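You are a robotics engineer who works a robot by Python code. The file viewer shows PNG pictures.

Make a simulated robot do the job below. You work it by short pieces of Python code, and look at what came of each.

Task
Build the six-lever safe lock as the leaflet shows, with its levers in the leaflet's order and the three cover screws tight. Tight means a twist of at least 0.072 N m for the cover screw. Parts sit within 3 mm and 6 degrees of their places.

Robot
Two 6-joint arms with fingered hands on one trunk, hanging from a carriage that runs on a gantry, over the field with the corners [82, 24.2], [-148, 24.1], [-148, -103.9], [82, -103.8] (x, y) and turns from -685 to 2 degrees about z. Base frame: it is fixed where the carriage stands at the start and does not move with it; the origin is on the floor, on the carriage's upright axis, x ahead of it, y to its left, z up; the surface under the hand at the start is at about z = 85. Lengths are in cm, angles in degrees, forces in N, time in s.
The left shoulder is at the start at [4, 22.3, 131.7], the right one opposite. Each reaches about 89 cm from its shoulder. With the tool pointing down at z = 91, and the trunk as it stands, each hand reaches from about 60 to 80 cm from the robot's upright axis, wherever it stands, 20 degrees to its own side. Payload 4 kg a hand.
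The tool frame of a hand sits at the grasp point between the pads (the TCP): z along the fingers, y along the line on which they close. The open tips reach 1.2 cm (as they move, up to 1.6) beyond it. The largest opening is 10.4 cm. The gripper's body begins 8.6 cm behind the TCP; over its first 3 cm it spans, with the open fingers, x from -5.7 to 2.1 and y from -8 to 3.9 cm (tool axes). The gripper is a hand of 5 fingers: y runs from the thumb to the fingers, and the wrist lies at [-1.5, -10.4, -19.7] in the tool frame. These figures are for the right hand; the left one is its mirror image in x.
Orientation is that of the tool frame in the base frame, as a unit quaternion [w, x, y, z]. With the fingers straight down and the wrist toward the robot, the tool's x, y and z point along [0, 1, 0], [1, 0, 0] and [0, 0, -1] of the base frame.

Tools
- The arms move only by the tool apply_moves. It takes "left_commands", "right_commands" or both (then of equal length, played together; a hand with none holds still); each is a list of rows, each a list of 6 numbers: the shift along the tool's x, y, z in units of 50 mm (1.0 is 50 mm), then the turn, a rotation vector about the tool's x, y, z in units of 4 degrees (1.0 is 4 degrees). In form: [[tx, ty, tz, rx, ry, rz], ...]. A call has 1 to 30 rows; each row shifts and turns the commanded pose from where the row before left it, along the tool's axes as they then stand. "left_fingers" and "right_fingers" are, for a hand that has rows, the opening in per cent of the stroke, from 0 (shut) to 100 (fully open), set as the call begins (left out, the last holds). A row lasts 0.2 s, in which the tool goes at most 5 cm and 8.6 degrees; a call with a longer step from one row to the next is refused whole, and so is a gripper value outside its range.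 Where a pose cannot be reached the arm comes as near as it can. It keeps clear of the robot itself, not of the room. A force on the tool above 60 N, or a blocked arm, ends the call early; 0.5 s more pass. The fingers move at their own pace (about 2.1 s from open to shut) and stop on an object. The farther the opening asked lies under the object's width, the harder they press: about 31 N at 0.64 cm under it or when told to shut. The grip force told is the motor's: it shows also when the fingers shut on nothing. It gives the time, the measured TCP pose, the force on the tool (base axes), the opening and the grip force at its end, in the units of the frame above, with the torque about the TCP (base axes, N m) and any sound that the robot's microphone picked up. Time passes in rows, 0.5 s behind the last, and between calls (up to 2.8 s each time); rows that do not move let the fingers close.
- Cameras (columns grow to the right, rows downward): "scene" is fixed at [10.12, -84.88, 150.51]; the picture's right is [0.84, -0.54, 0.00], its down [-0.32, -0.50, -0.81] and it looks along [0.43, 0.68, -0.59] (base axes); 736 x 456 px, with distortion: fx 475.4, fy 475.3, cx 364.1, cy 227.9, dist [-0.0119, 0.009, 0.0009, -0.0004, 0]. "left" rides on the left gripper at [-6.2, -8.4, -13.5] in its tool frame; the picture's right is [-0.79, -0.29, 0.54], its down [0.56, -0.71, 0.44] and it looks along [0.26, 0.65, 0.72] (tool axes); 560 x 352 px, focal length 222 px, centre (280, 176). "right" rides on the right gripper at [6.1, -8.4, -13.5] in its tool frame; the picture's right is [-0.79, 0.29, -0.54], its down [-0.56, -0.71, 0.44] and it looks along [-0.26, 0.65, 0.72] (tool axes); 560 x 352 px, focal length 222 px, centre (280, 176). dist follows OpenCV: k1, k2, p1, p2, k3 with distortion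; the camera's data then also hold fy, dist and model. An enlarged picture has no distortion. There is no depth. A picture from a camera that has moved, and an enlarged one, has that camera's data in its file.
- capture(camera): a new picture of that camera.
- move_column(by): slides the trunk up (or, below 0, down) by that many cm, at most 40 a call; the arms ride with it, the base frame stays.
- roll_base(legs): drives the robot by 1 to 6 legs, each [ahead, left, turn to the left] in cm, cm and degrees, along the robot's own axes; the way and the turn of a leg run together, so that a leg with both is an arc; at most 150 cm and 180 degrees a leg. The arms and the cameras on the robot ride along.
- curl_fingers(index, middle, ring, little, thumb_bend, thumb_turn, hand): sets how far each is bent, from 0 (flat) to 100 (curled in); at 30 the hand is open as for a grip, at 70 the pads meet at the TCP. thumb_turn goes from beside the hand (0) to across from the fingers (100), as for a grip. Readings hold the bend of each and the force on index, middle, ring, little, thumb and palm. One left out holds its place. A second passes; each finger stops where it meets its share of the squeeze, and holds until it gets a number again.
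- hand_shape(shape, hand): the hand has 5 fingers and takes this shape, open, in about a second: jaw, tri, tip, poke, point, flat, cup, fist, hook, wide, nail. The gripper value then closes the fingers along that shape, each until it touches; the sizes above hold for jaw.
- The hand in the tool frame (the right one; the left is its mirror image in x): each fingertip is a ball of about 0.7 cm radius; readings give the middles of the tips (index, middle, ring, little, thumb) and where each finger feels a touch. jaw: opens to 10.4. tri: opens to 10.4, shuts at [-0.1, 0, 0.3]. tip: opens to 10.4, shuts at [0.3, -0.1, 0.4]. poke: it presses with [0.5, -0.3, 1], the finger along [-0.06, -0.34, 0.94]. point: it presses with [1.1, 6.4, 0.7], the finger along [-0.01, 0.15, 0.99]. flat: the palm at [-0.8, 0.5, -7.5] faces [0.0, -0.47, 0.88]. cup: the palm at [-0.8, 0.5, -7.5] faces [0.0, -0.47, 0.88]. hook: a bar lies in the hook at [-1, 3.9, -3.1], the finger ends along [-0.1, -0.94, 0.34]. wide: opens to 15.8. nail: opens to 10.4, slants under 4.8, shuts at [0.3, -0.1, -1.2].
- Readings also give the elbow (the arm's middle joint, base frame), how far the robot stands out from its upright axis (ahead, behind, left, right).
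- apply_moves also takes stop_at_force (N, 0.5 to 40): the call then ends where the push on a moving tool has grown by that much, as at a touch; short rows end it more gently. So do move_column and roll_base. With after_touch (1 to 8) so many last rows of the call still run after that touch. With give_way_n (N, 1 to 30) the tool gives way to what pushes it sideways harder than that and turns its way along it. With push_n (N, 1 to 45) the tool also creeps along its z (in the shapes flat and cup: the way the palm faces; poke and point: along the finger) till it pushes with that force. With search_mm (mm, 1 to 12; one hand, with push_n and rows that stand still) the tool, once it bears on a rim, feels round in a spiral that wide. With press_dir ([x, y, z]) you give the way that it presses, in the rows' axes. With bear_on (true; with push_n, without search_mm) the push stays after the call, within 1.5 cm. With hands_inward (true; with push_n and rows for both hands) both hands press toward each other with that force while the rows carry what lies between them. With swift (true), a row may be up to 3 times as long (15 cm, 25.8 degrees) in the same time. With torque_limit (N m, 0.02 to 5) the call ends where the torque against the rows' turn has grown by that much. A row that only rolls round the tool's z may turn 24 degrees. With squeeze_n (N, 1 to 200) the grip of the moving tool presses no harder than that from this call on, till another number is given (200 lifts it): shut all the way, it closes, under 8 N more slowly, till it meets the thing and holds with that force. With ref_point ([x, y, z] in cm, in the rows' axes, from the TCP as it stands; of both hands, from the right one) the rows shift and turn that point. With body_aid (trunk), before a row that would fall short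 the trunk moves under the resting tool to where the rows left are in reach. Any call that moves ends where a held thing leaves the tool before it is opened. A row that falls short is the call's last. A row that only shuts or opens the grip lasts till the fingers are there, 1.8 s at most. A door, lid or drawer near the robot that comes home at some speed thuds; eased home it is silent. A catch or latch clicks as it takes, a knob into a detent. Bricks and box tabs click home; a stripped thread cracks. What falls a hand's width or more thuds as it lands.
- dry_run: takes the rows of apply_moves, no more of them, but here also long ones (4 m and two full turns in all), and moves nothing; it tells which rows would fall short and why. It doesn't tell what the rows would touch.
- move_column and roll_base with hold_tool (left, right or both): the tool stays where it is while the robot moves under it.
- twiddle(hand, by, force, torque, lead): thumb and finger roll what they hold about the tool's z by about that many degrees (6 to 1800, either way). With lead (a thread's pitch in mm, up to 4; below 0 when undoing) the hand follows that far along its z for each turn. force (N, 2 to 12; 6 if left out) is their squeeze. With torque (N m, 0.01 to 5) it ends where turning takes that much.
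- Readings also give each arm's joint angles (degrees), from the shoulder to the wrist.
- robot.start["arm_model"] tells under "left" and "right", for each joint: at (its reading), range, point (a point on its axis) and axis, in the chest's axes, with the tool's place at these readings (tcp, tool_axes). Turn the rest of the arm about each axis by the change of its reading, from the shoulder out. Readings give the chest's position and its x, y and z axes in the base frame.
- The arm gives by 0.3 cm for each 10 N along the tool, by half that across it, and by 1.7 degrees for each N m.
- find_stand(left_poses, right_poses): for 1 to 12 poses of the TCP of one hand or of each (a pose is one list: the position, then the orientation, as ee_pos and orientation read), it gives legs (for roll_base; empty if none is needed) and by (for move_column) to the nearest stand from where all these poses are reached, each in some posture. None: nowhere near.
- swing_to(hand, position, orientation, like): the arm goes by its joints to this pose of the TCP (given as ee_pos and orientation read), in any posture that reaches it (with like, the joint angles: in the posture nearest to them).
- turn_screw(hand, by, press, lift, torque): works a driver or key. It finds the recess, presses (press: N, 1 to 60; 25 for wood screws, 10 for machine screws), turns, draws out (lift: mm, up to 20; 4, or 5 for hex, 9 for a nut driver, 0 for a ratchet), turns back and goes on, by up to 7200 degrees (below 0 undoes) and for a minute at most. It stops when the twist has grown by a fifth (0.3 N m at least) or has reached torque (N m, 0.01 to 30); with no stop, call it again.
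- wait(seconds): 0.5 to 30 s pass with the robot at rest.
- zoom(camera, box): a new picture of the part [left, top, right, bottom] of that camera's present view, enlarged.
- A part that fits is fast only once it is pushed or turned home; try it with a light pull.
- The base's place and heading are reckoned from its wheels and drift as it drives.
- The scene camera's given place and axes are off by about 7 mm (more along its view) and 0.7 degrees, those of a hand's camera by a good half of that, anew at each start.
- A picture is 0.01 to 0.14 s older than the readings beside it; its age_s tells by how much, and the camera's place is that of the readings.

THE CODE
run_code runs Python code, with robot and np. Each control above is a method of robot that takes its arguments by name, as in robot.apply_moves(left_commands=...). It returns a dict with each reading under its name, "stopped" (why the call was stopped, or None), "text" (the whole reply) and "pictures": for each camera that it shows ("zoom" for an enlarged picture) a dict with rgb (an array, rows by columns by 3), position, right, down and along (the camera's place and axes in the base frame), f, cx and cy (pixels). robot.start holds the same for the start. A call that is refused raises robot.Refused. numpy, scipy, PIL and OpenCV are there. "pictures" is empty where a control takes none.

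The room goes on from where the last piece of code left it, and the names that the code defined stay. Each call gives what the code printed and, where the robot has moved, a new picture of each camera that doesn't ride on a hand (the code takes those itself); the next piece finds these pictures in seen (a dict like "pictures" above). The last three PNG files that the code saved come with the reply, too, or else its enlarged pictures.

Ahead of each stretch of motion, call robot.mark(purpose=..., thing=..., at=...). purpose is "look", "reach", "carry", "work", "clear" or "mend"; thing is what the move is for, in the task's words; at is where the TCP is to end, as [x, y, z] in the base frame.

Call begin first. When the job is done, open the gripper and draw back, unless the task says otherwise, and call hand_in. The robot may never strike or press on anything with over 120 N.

Request:
begin()

```text
The code runs in /workdir/runs/start0.
clock: 0.0
left_ee_pos: [59.01, 19.8, 109.4]
left_orientation: [0.0, 0.707, 0.707, 0.0]
left_ft_force: [-0.7, -0.2, 0.3]
left_wrist_torque: [0.03, 0.0, 0.03]
left_opening: 10.36
left_grip_force: 0.0
left_shape: jaw
left_bend: [30.0, 30.0, 30.0, 30.0, 30.0, 98.0]
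left_finger forces: [0.0, 0.1, 0.1, 0.0, 0.0, 0.0]
left_fingertips: [[-1.06, 5.78, 0.31], [1.0, 5.93, 0.42], [3.15, 5.91, -0.04], [5.6, 5.53, -1.77], [0.02, -5.97, 0.21]]
left_joint angles: [38.2, -13.6, 0.0, 103.0, -14.1, -103.8, -3.1]
left_elbow: [26.99, 14.29, 107.2]
right_ee_pos: [52.33, -28.25, 109.69]
right_orientation: [0.0, 0.707, 0.707, 0.001]
right_ft_force: [0.3, -0.3, 0.5]
right_wrist_torque: [0.02, 0.0, 0.0]
right_opening: 10.36
right_grip_force: 0.1
right_shape: jaw
right_bend: [30.0, 30.0, 30.0, 30.0, 30.0, 98.0]
right_finger forces: [0.0, 0.1, 0.0, 0.0, 0.0, 0.2]
right_fingertips: [[1.14, 5.76, 0.37], [-0.93, 5.87, 0.43], [-3.08, 5.87, -0.04], [-5.47, 5.47, -1.82], [0.0, -5.91, 0.25]]
right_joint angles: [30.8, 3.3, 0.0, 120.5, 3.6, -114.2, 1.8]
right_elbow: [24.25, -24.68, 103.59]
trunk travel left (down, up): [-49.0, 31.0]
robot x, y, heading: [-0.3, -0.23, 0.1]
stands out: [66.6, 9.4, 29.0, 34.5]
chest position: [-0.01, 0.05, 131.64]
chest axes: [[1.0, 0.0, 0.0], [0.0, 1.0, 0.0], [0.0, 0.0, 1.0]]
at 0 s; pictures: scene
```

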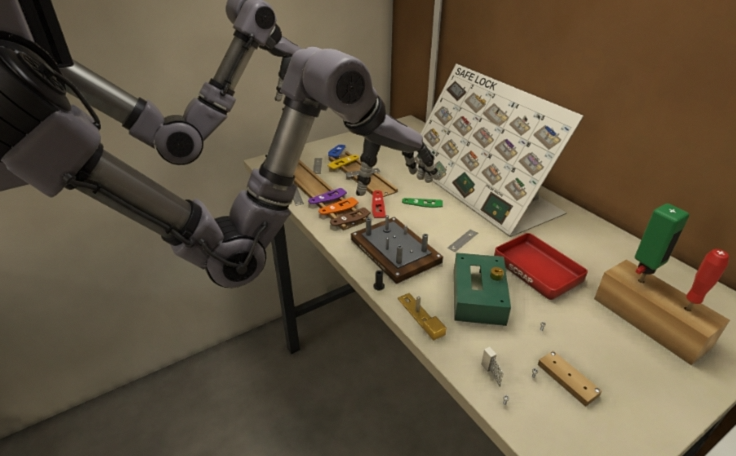

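```python
import numpy as np, cv2, json
from PIL import Image
print({k:(v if k not in('pictures','text') else '') for k,v in robot.start.items()})
def save(p,name,scale=1):
    im=Image.fromarray(p['rgb'])
    if scale!=1: im=im.resize((int(im.width*scale),int(im.height*scale)),Image.LANCZOS)
    im.save(name)
z=robot.zoom(camera='scene',box=[410,55,600,245])
print(z['text'])
p=z['pictures']['zoom'];print({k:v for k,v in p.items() if k!='rgb'},p['rgb'].shape)
save(p,'z1.png')
L=robot.capture(camera='left')['pictures']['left'];R=robot.capture(camera='right')['pictures']['right']
save(L,'L.png',2);save(R,'R.png',2)
print({k:v for k,v in L.items() if k!='rgb'})
```

```text
{'stopped': None, 'text': '', 'clock': 0.0, 'left_ee_pos': [59.01, 19.8, 109.4], 'left_orientation': [0.0, 0.707, 0.707, 0.0], 'left_ft_force': [-0.7, -0.2, 0.3], 'left_wrist_torque': [0.03, 0.0, 0.03], 'left_opening': 10.36, 'left_grip_force': 0.0, 'left_shape': 'jaw', 'left_bend': [30.0, 30.0, 30.0, 30.0, 30.0, 98.0], 'left_finger forces': [0.0, 0.1, 0.1, 0.0, 0.0, 0.0], 'left_fingertips': [[-1.06, 5.78, 0.31], [1.0, 5.93, 0.42], [3.15, 5.91, -0.04], [5.6, 5.53, -1.77], [0.02, -5.97, 0.21]], 'left_joint angles': [38.2, -13.6, 0.0, 103.0, -14.1, -103.8, -3.1], 'left_elbow': [26.99, 14.29, 107.2], 'right_ee_pos': [52.33, -28.25, 109.69], 'right_orientation': [0.0, 0.707, 0.707, 0.001], 'right_ft_force': [0.3, -0.3, 0.5], 'right_wrist_torque': [0.02, 0.0, 0.0], 'right_opening': 10.36, 'right_grip_force': 0.1, 'right_shape': 'jaw', 'right_bend': [30.0, 30.0, 30.0, 30.0, 30.0, 98.0], 'right_finger forces': [0.0, 0.1, 0.0, 0.0, 0.0, 0.2], 'right_fingertips': [[1.14, 5.76, 0.37], [-0.93, 5.87, 0.43], [-3.08, 5.87, -0.04], [-5.47, 5.47, -1.82], [0.0, -5.91, 0.25]], 'right_joint angles': [30.8, 3.3, 0.0, 120.5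, 3.6, -114.2, 1.8], 'right_elbow': [24.25, -24.68, 103.59], 'trunk travel left (down, up)': [-49.0, 31.0], 'robot x, y, heading': [-0.3, -0.23, 0.1], 'stands out': [66.6, 9.4, 29.0, 34.5], 'chest position': [-0.01, 0.05, 131.64], 'chest axes': [[1.0, 0.0, 0.0], [0.0, 1.0, 0.0], [0.0, 0.0, 1.0]], 'pictures': '', 'arm_model': {'left': {'at': [38.2, -13.65, 0.0, 102.99, -14.07, -103.81, -3.11], 'range': [[-66.0, 170.0], [-23.0, 147.0], [0.0, 0.0], [2.0, 144.0], [-164.0, 164.0], [-115.0, 115.0], [-172.0, 172.0]], 'point': [[4.0, 15.24, 0.0], [4.0, 22.3, 0.0], [10.2, 19.86, -7.88], [27.06, 14.18, -24.41], [35.6, 14.01, -18.58], [48.57, 21.37, -2.53], [51.88, 21.37, -6.92]], 'axis': [[0.0, -1.0, 0.0], [0.7858, 0.0, 0.6184], [0.0, 0.0, 0.0], [-0.1459, -0.9718, 0.1854], [-0.6306, -0.053, -0.7743], [0.0438, -0.9985, 0.0327], [-0.6019, -0.0002, 0.7986]], 'slides': [False, False, False, False, False, False, False], 'tcp': [59.02, 19.87, -22.25], 'tool_axes': [[-0.0005, 1.0, -0.0001], [1.0, 0.0005, 0.0001], [0.0001, -0.0001, -1.0]]}, 'right': {'at': [30.82, 3.29, 0.0, 120.48, 3.61, -114.21, 1.84], 'range': [[-66.0, 170.0], [-23.0, 147.0], [0.0, 0.0], [2.0, 144.0], [-164.0, 164.0], [-115.0, 115.0], [-172.0, 172.0]], 'point': [[4.0, -15.23, 0.0], [4.0, -22.3, 0.0], [9.28, -22.89, -8.85], [24.2, -24.27, -27.95], [31.6, -24.13, -20.74], [41.86, -29.78, -2.21], [45.17, -29.78, -6.6]], 'axis': [[0.0, -1.0, 0.0], [-0.8588, 0.0, -0.5123], [0.0, 0.0, 0.0], [-0.0294, -0.9984, 0.0493], [0.4807, 0.0291, 0.8764], [0.0258, -0.9995, 0.019], [0.6023, 0.0004, -0.7983]], 'slides': [False, False, False, False, False, False, False], 'tcp': [52.32, -28.27, -21.93], 'tool_axes': [[-0.0002, 1.0, 0.0003], [1.0, 0.0002, 0.0006], [0.0006, 0.0003, -1.0]]}}}
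2.38 times; it has an f, cx and cy of its own
{'position': array([ 10.12, -84.88, 150.51]), 'right': array([ 0.843 , -0.5379,  0.    ]), 'down': array([-0.3168, -0.4965, -0.8081]), 'along': array([ 0.4347,  0.6812, -0.589 ]), 'f': 1131.3, 'cx': 31.3, 'cy': 413.7, 'age_s': 0.029} (454, 736, 3)
{'position': array([ 50.71,  13.77, 122.83]), 'right': array([-0.2885, -0.7885, -0.5432]), 'down': array([-0.7069,  0.5581, -0.4347]), 'along': array([ 0.6459,  0.2586, -0.7183]), 'f': 222.2, 'cx': 280.0, 'cy': 176.0, 'age_s': 0.019}
at 0 s; pictures: z1.png, L.png, R.png
```

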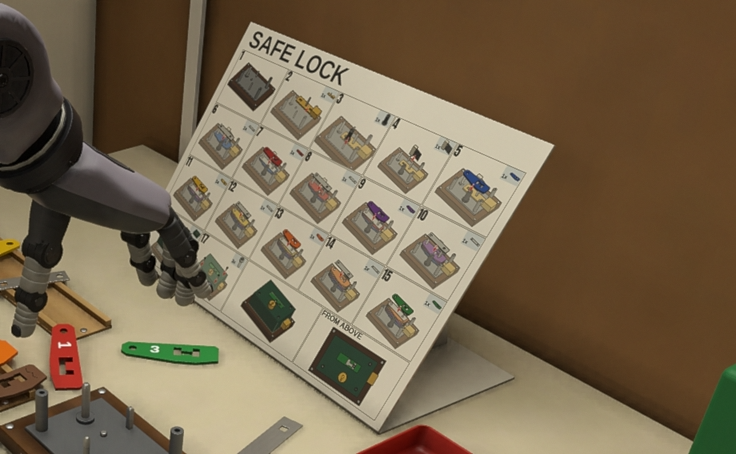

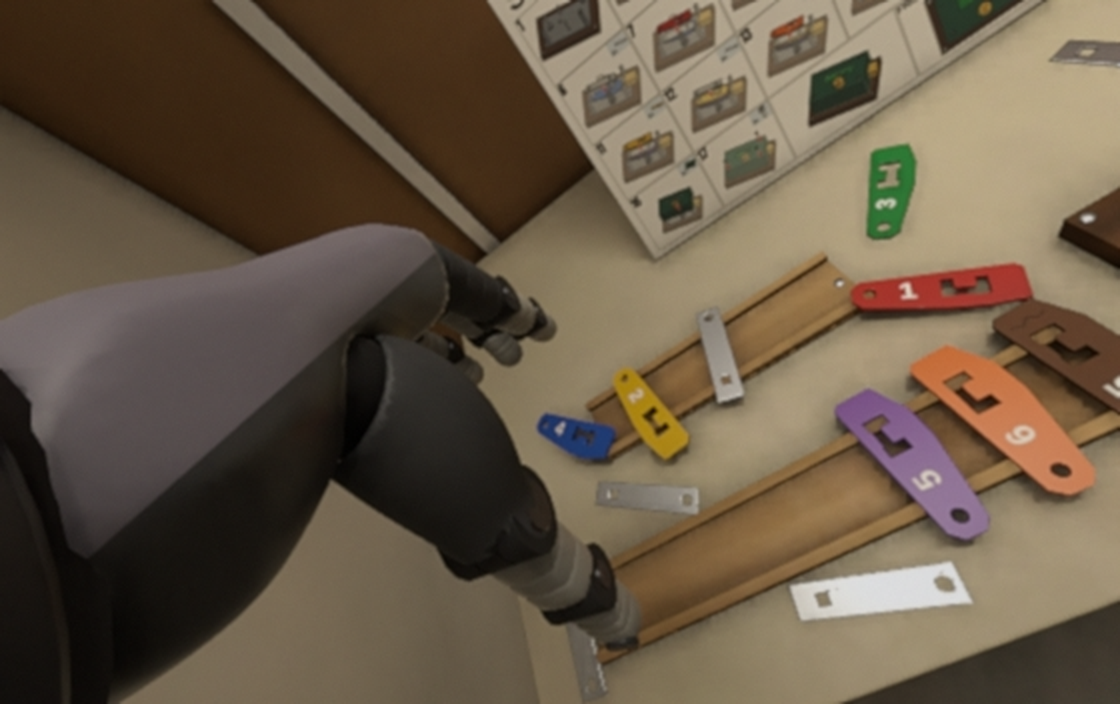

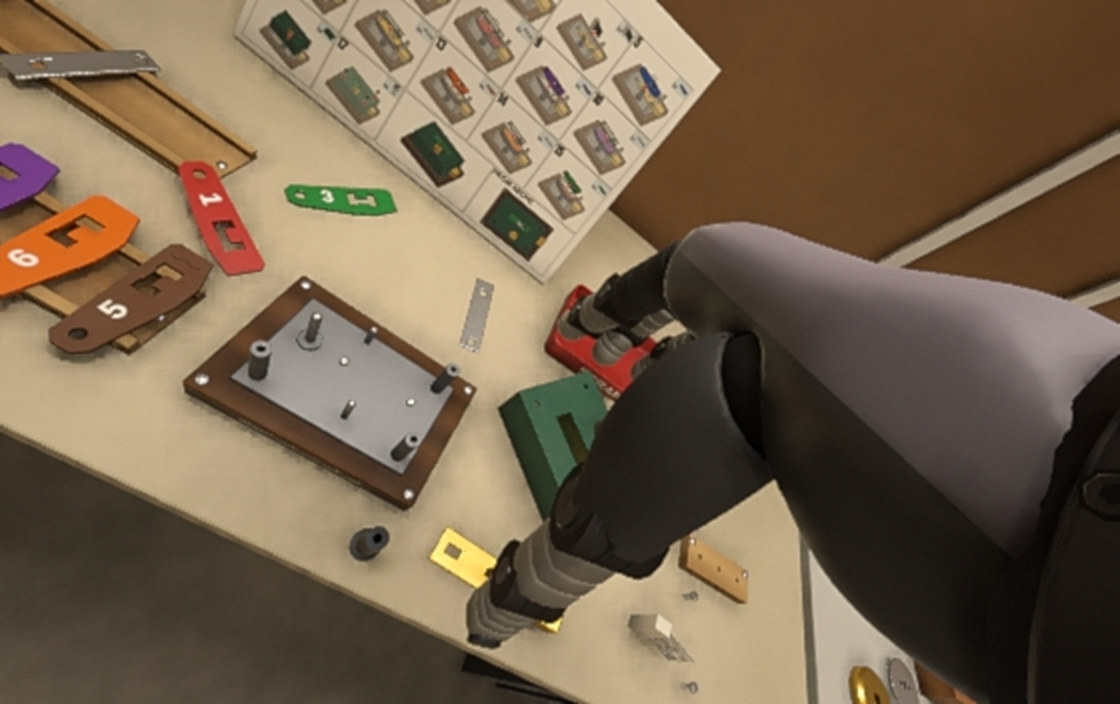

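```python
def zoom(cam,box,name=None,scale=1):
    p=robot.zoom(camera=cam,box=[int(b) for b in box])['pictures']['zoom']
    if name: save(p,name,scale)
    return p
S0=robot.capture(camera='scene')['pictures']['scene']
print({k:v for k,v in S0.items() if k!='rgb'})
a=zoom('scene',[435,65,535,127],'a.png',1.6)
b=zoom('scene',[485,90,585,152],'b.png',1.6)
c=zoom('scene',[420,105,520,167],'c.png',1.6)
print(a['f'],a['rgb'].shape)
```

```text
{'position': array([ 10.12, -84.88, 150.51]), 'right': array([ 0.843 , -0.5379,  0.    ]), 'down': array([-0.3168, -0.4965, -0.8081]), 'along': array([ 0.4347,  0.6812, -0.589 ]), 'f': 475.4, 'cx': 364.1, 'cy': 227.9, 'fy': 475.3, 'dist': array([-0.0119,  0.009 ,  0.0009, -0.0004,  0.    ]), 'model': 'radial', 'age_s': 0.029}
3459.0 (454, 736, 3)
at 0 s; pictures: a.png, b.png, c.png
```

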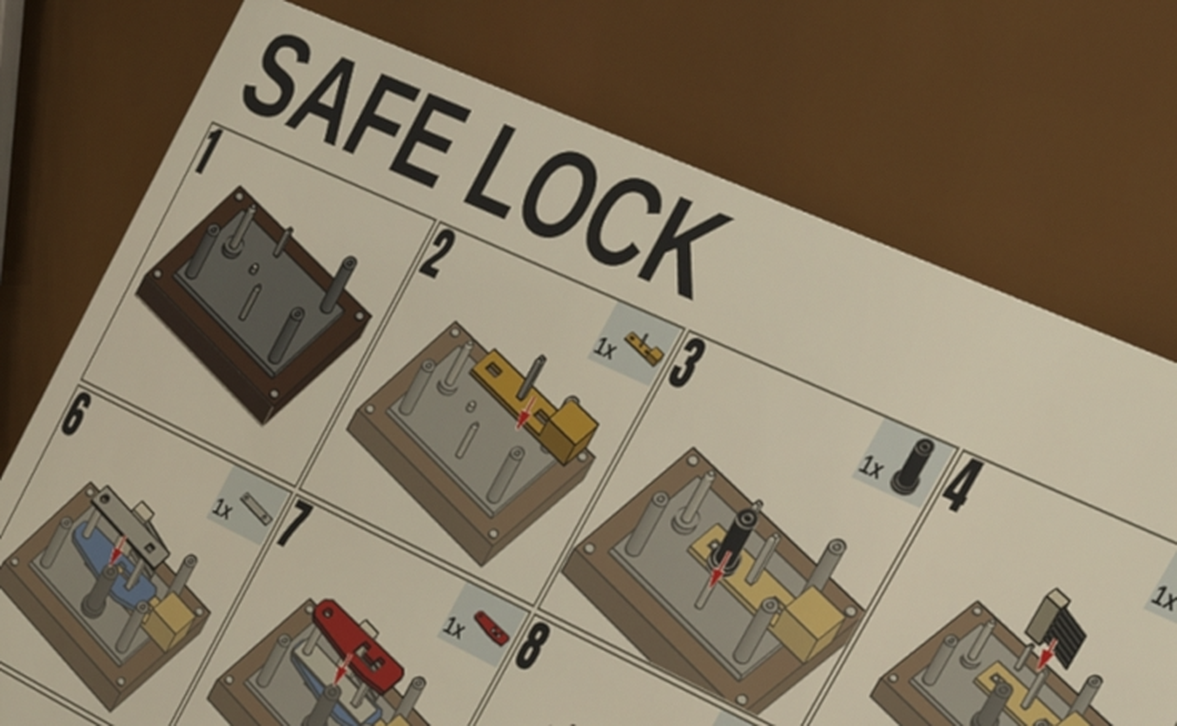

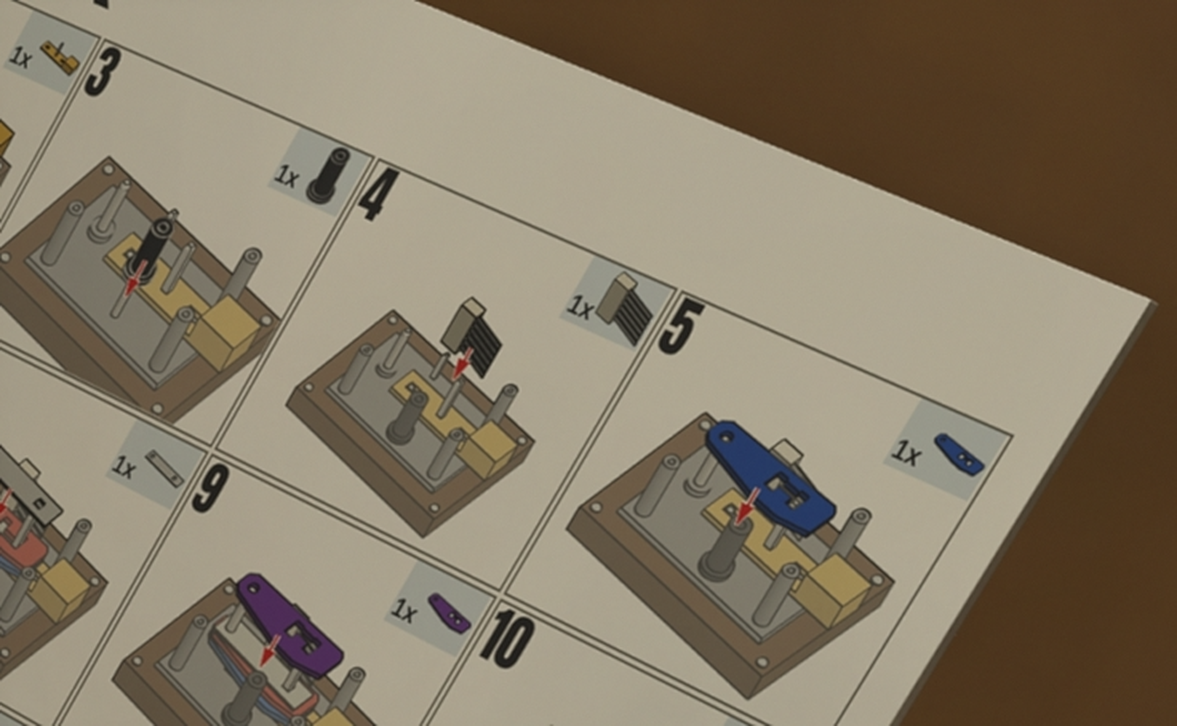

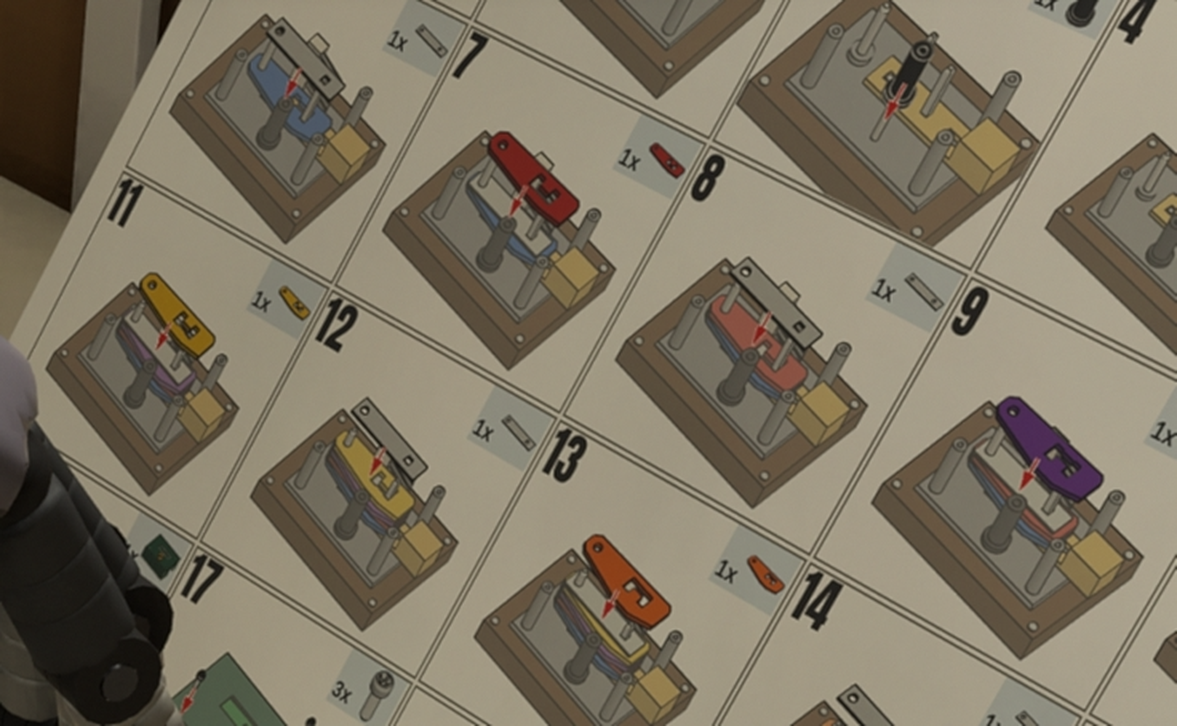

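```python
a=zoom('scene',[470,135,570,197],'a.png',1.6)
b=zoom('scene',[440,168,540,230],'b.png',1.6)
c=zoom('left',[300,40,440,128],'c.png',1.6)
```

```text
at 0 s; pictures: a.png, b.png, c.png
```

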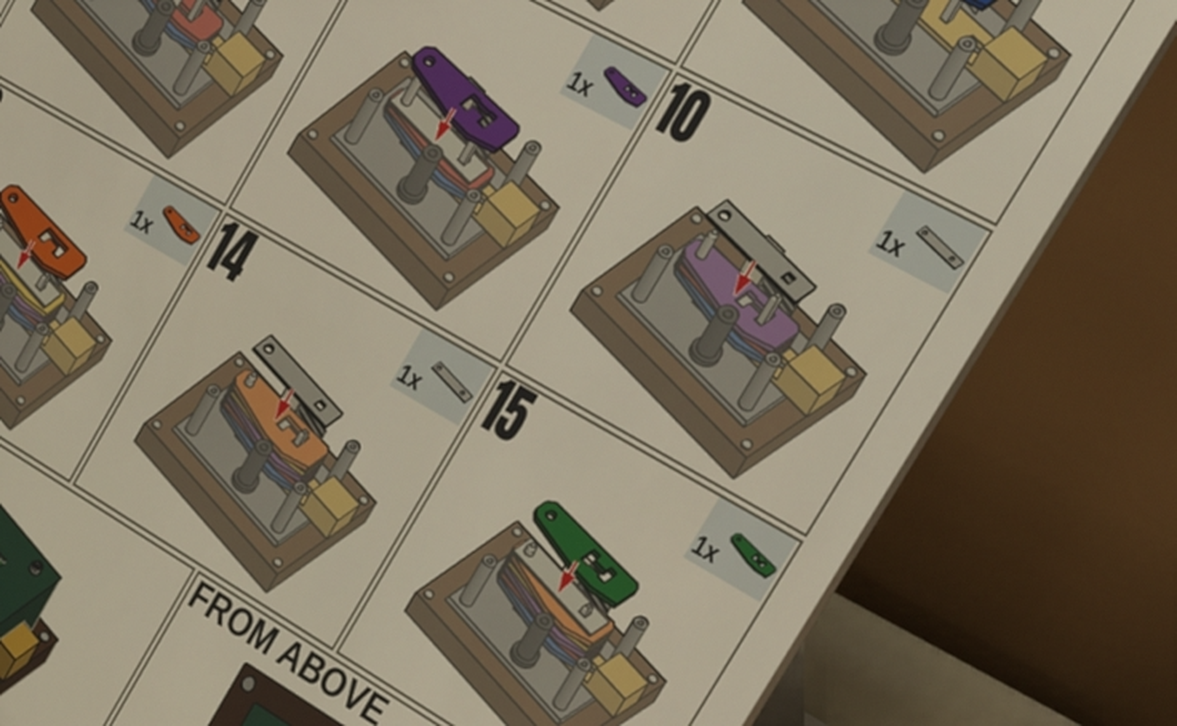

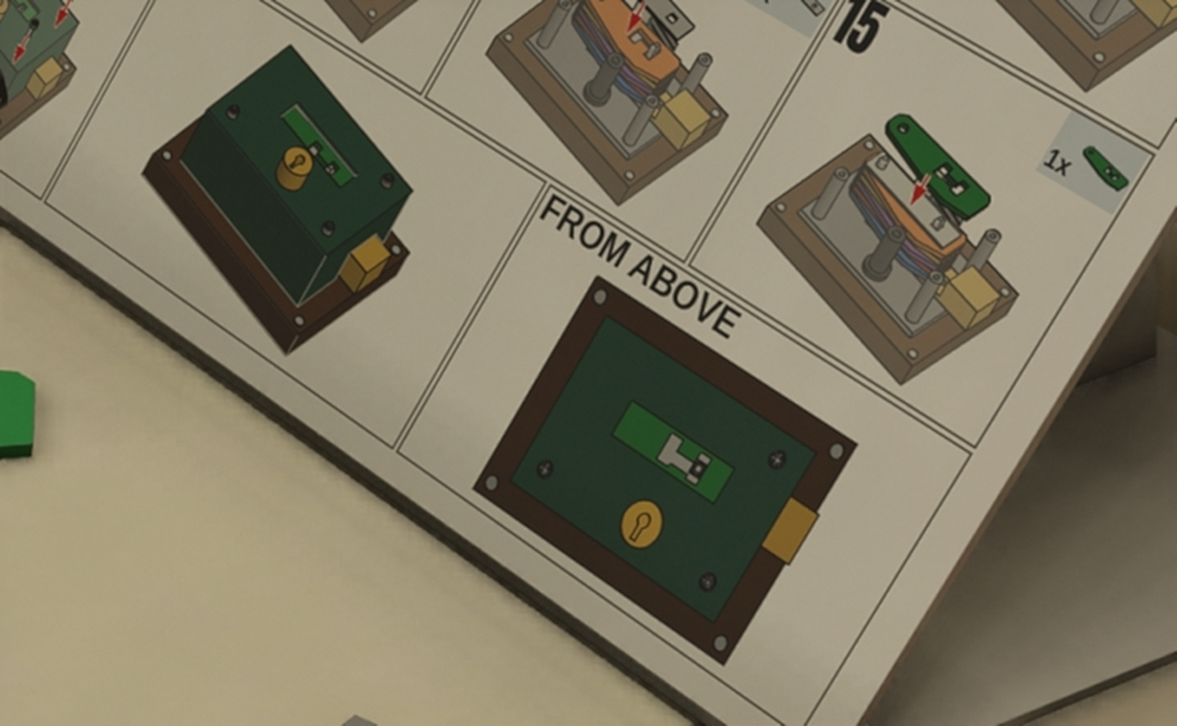

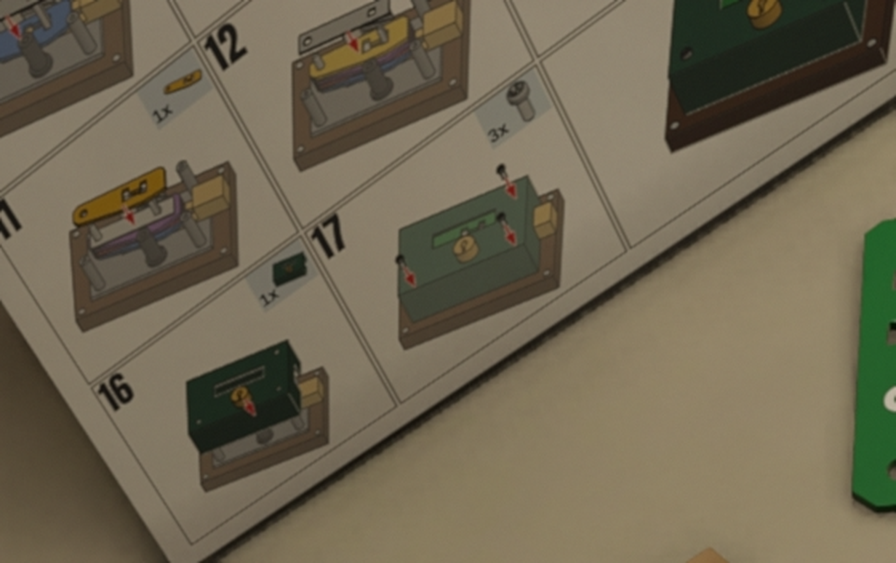

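```python
a=zoom('scene',[340,205,460,279+10],'a.png',1.6)
b=zoom('scene',[365,250,525,349],'b.png',1.6)
c=zoom('scene',[465,310,625,409],'c.png',1.6)
```

```text
at 0 s; pictures: a.png, b.png, c.png
```

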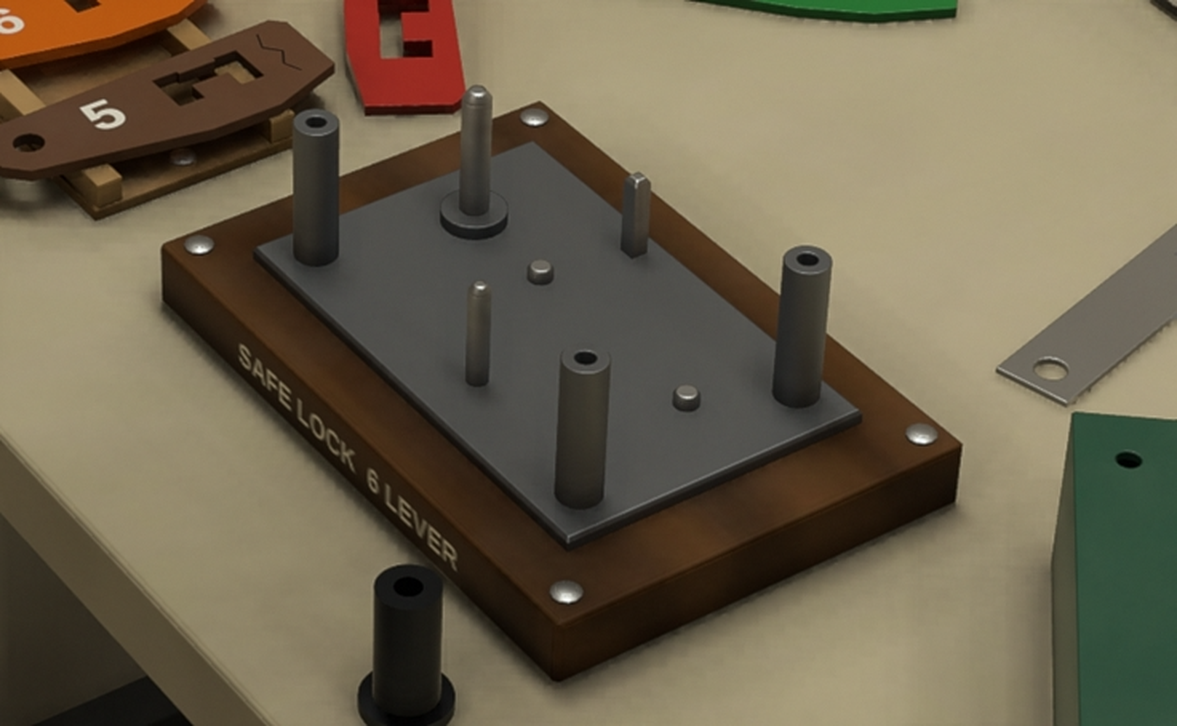

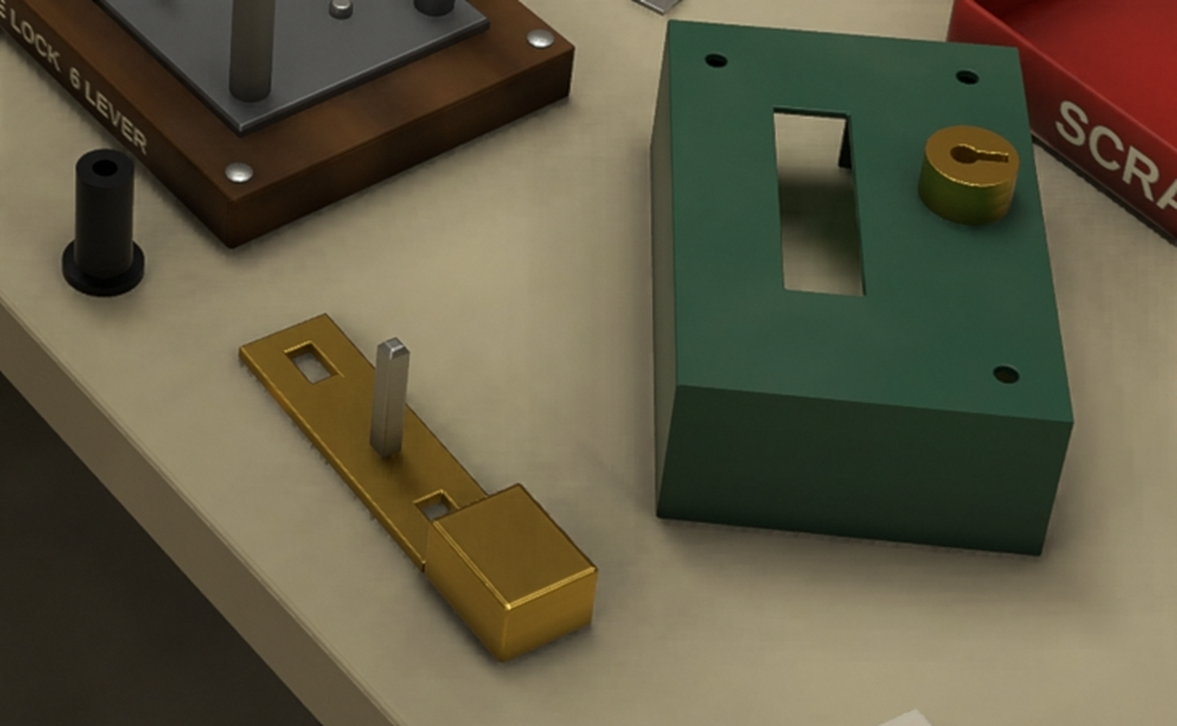

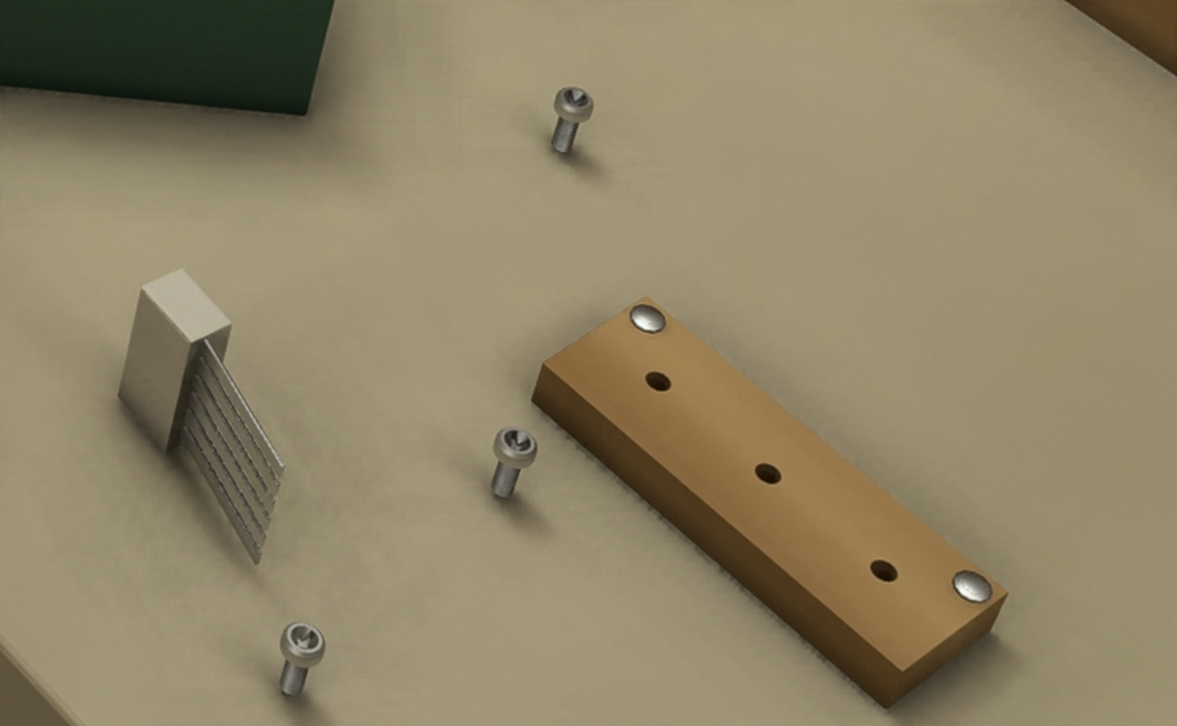

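```python
a=zoom('scene',[280,135,440,234],'a.png',1.6)
b=zoom('scene',[560,190,736,370],'b.png',1.6)
c=zoom('scene',[430,215,600,320],'c.png',1.6)
```

```text
at 0 s; pictures: a.png, b.png, c.png
```

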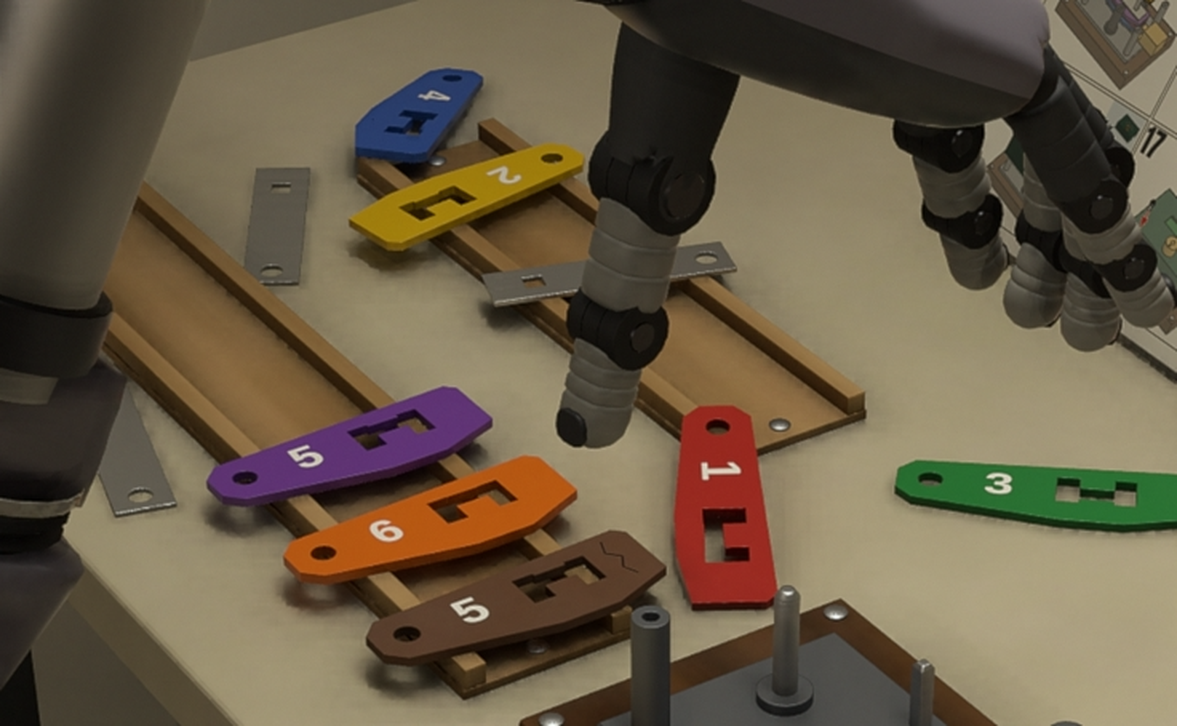

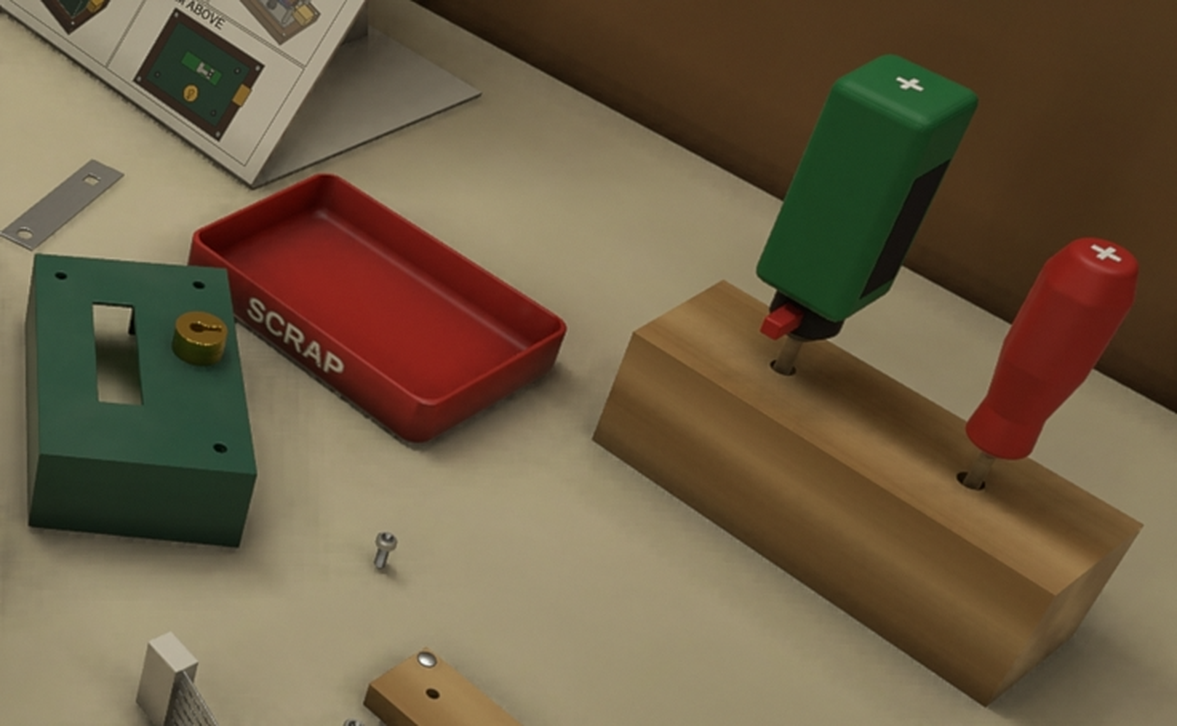

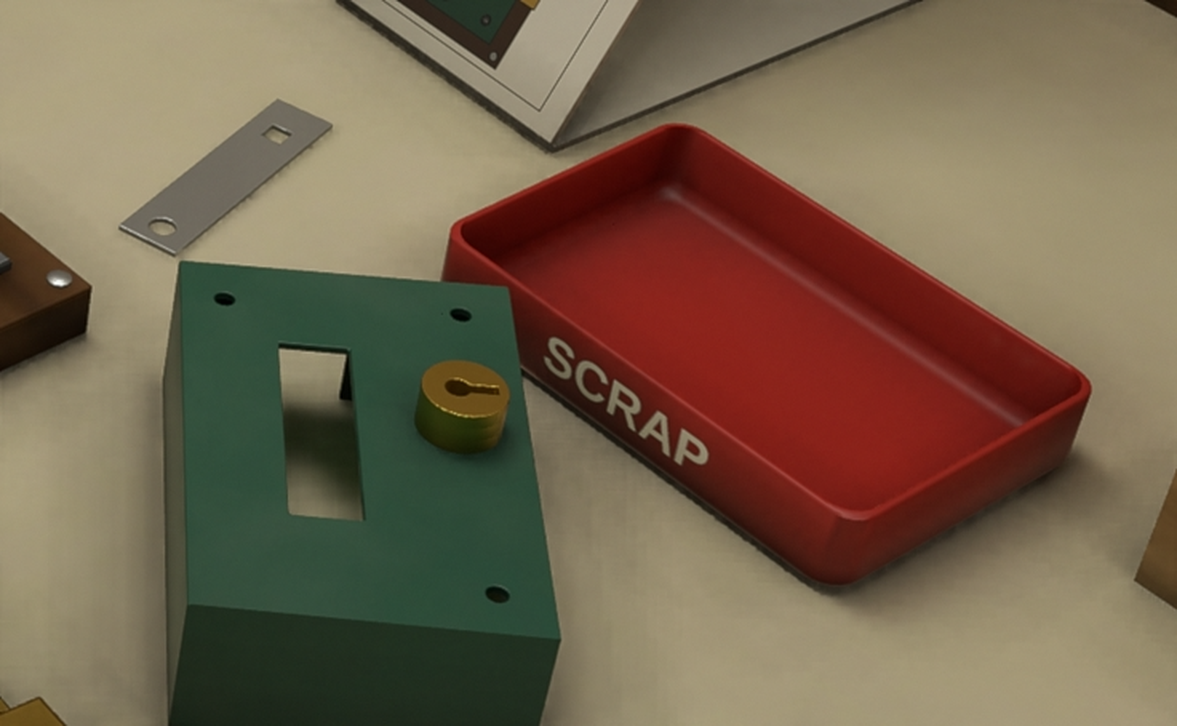

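```python
from scipy.spatial.transform import Rotation as Rot
from scipy.optimize import least_squares
import pickle, os
np.set_printoptions(precision=3,suppress=True,linewidth=160)
def camR(p):
    M=np.array([p['right'],p['down'],p['along']],float).T
    u,s,vt=np.linalg.svd(M); return u@vt
def ray(p,u,v):
    d=camR(p)@np.array([(u-p['cx'])/p['f'],(v-p['cy'])/p['f'],1.0]); return np.array(p['position'],float),d/np.linalg.norm(d)
def onz(p,u,v,z):
    o,d=ray(p,u,v); return o+d*(z-o[2])/d[2]
def proj(p,X):
    X=np.asarray(X,float); c=(X-p['position'])@camR(p)
    return np.stack([p['cx']+p['f']*c[...,0]/c[...,2],p['cy']+p['f']*c[...,1]/c[...,2]],-1)
def tri(rays):
    A=np.zeros((3,3));b=np.zeros(3)
    for o,d in rays:
        M=np.eye(3)-np.outer(d,d);A+=M;b+=M@o
    X=np.linalg.solve(A,b); return X,[float(np.linalg.norm(np.cross(X-o,d))) for o,d in rays]
# mosaic of the scene camera at 6x, kept for measuring
tiles=[]
for x0 in range(230,700,100):
    for y0 in range(120,420,60):
        x1=min(x0+120,736);y1=min(y0+74,456)
        tiles.append(zoom('scene',[x1-120,y1-74,x1,y1]))
def topview(pics,x0,x1,y0,y1,z,ppc=12,grid=5):
    H=int((x1-x0)*ppc);W=int((y1-y0)*ppc)
    xs=x1-(np.arange(H)+.5)/ppc; ys=y1-(np.arange(W)+.5)/ppc
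    X=np.stack(list(np.meshgrid(xs,ys,indexing='ij'))+[np.full((H,W),z)],-1)
    out=np.zeros((H,W,3),np.uint8)
    for p in pics:
        uv=proj(p,X).astype(np.float32);h,w=p['rgb'].shape[:2]
        m=(uv[...,0]>1)&(uv[...,0]<w-2)&(uv[...,1]>1)&(uv[...,1]<h-2)&(((X-p['position'])@camR(p))[...,2]>0)
        im=cv2.remap(p['rgb'],uv[...,0],uv[...,1],cv2.INTER_CUBIC);out[m]=im[m]
    if grid:
        ov=out.copy()
        for x in np.arange(np.ceil(x0/grid)*grid,x1,grid):
            r=int((x1-x)*ppc);cv2.line(ov,(0,r),(W,r),(0,255,255),1);cv2.putText(out,f'{x:g}',(2,r-2),0,.45,(0,255,255),1);cv2.putText(ov,f'{x:g}',(2,r-2),0,.45,(0,255,255),1)
        for y in np.arange(np.ceil(y0/grid)*grid,y1,grid):
            c=int((y1-y)*ppc);cv2.line(ov,(c,0),(c,H),(0,255,255),1);cv2.putText(out,f'{y:g}',(c+2,12),0,.45,(0,255,255),1);cv2.putText(ov,f'{y:g}',(c+2,12),0,.45,(0,255,255),1)
        out=cv2.addWeighted(out,.7,ov,.3,0)
    return out
Image.fromarray(topview(tiles,38,100,-72,50,85,13)).save('a.png')
print(len(tiles),tiles[0]['f'])
```

```text
25 2910.4
at 0 s; pictures: a.png
```

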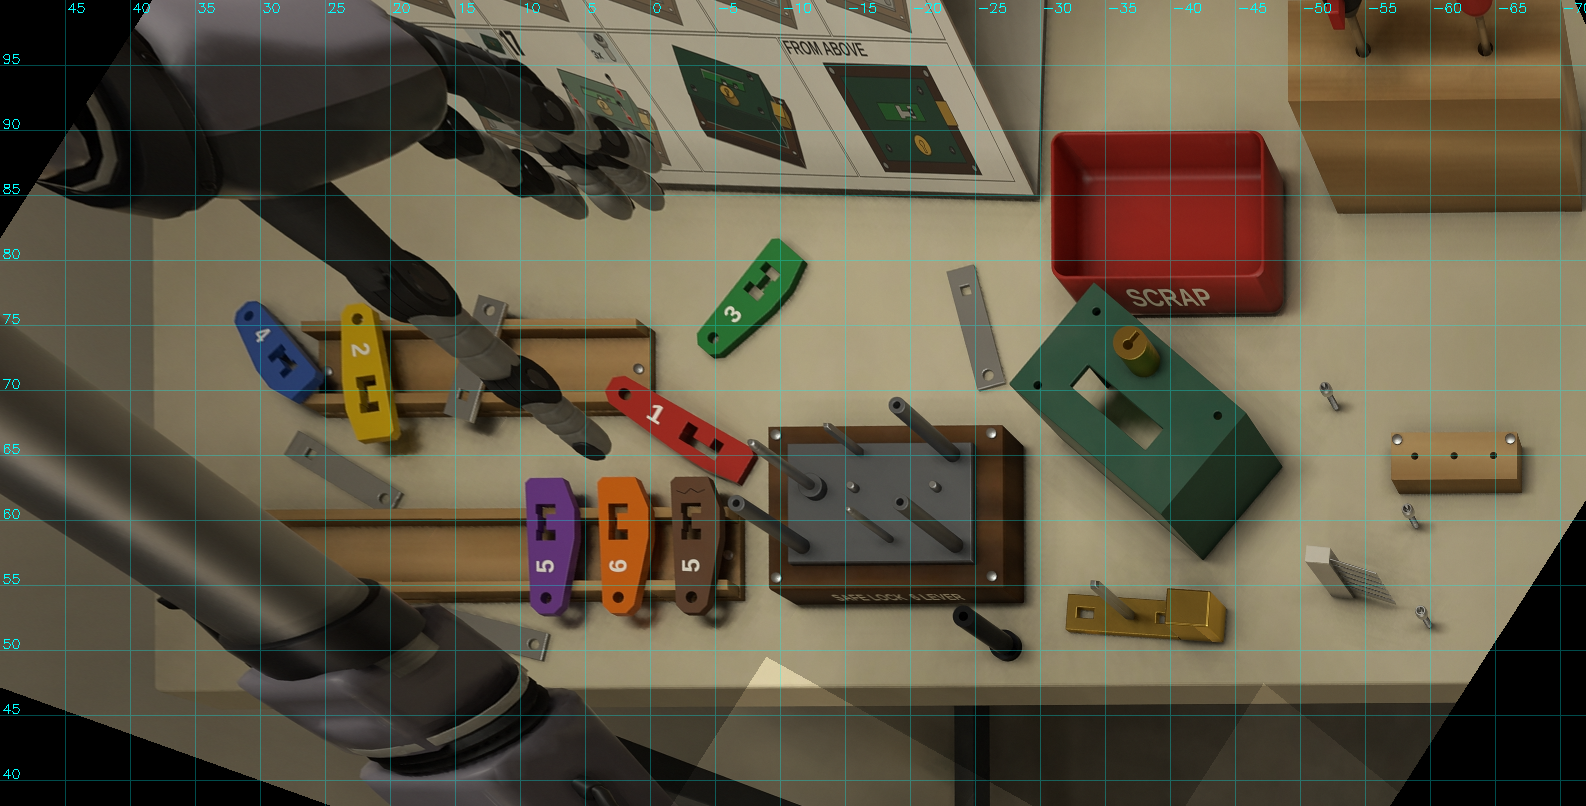

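```python
def mosaic(cam,x0=0,y0=0,x1=560,y1=352,w=140,h=88):
    T=[]
    xs=list(range(x0,x1-w,w-12))+[x1-w]; ys=list(range(y0,y1-h,h-8))+[y1-h]
    for x in xs:
        for y in ys: T.append(zoom(cam,[x,y,x+w,y+h]))
    return T
Lt=mosaic('left',240,0,560,352); Rt=mosaic('right',0,0,400,352)
print(len(Lt),len(Rt),Lt[0]['f'],Lt[0]['rgb'].shape)
Image.fromarray(topview(Lt,42,90,-30,45,85,20)).save('a.png')
Image.fromarray(topview(Rt,42,90,-68,15,85,19)).save('b.png')
```

```text
15 20 888.8 (352, 560, 3)
at 0 s; pictures: a.png, b.png
```

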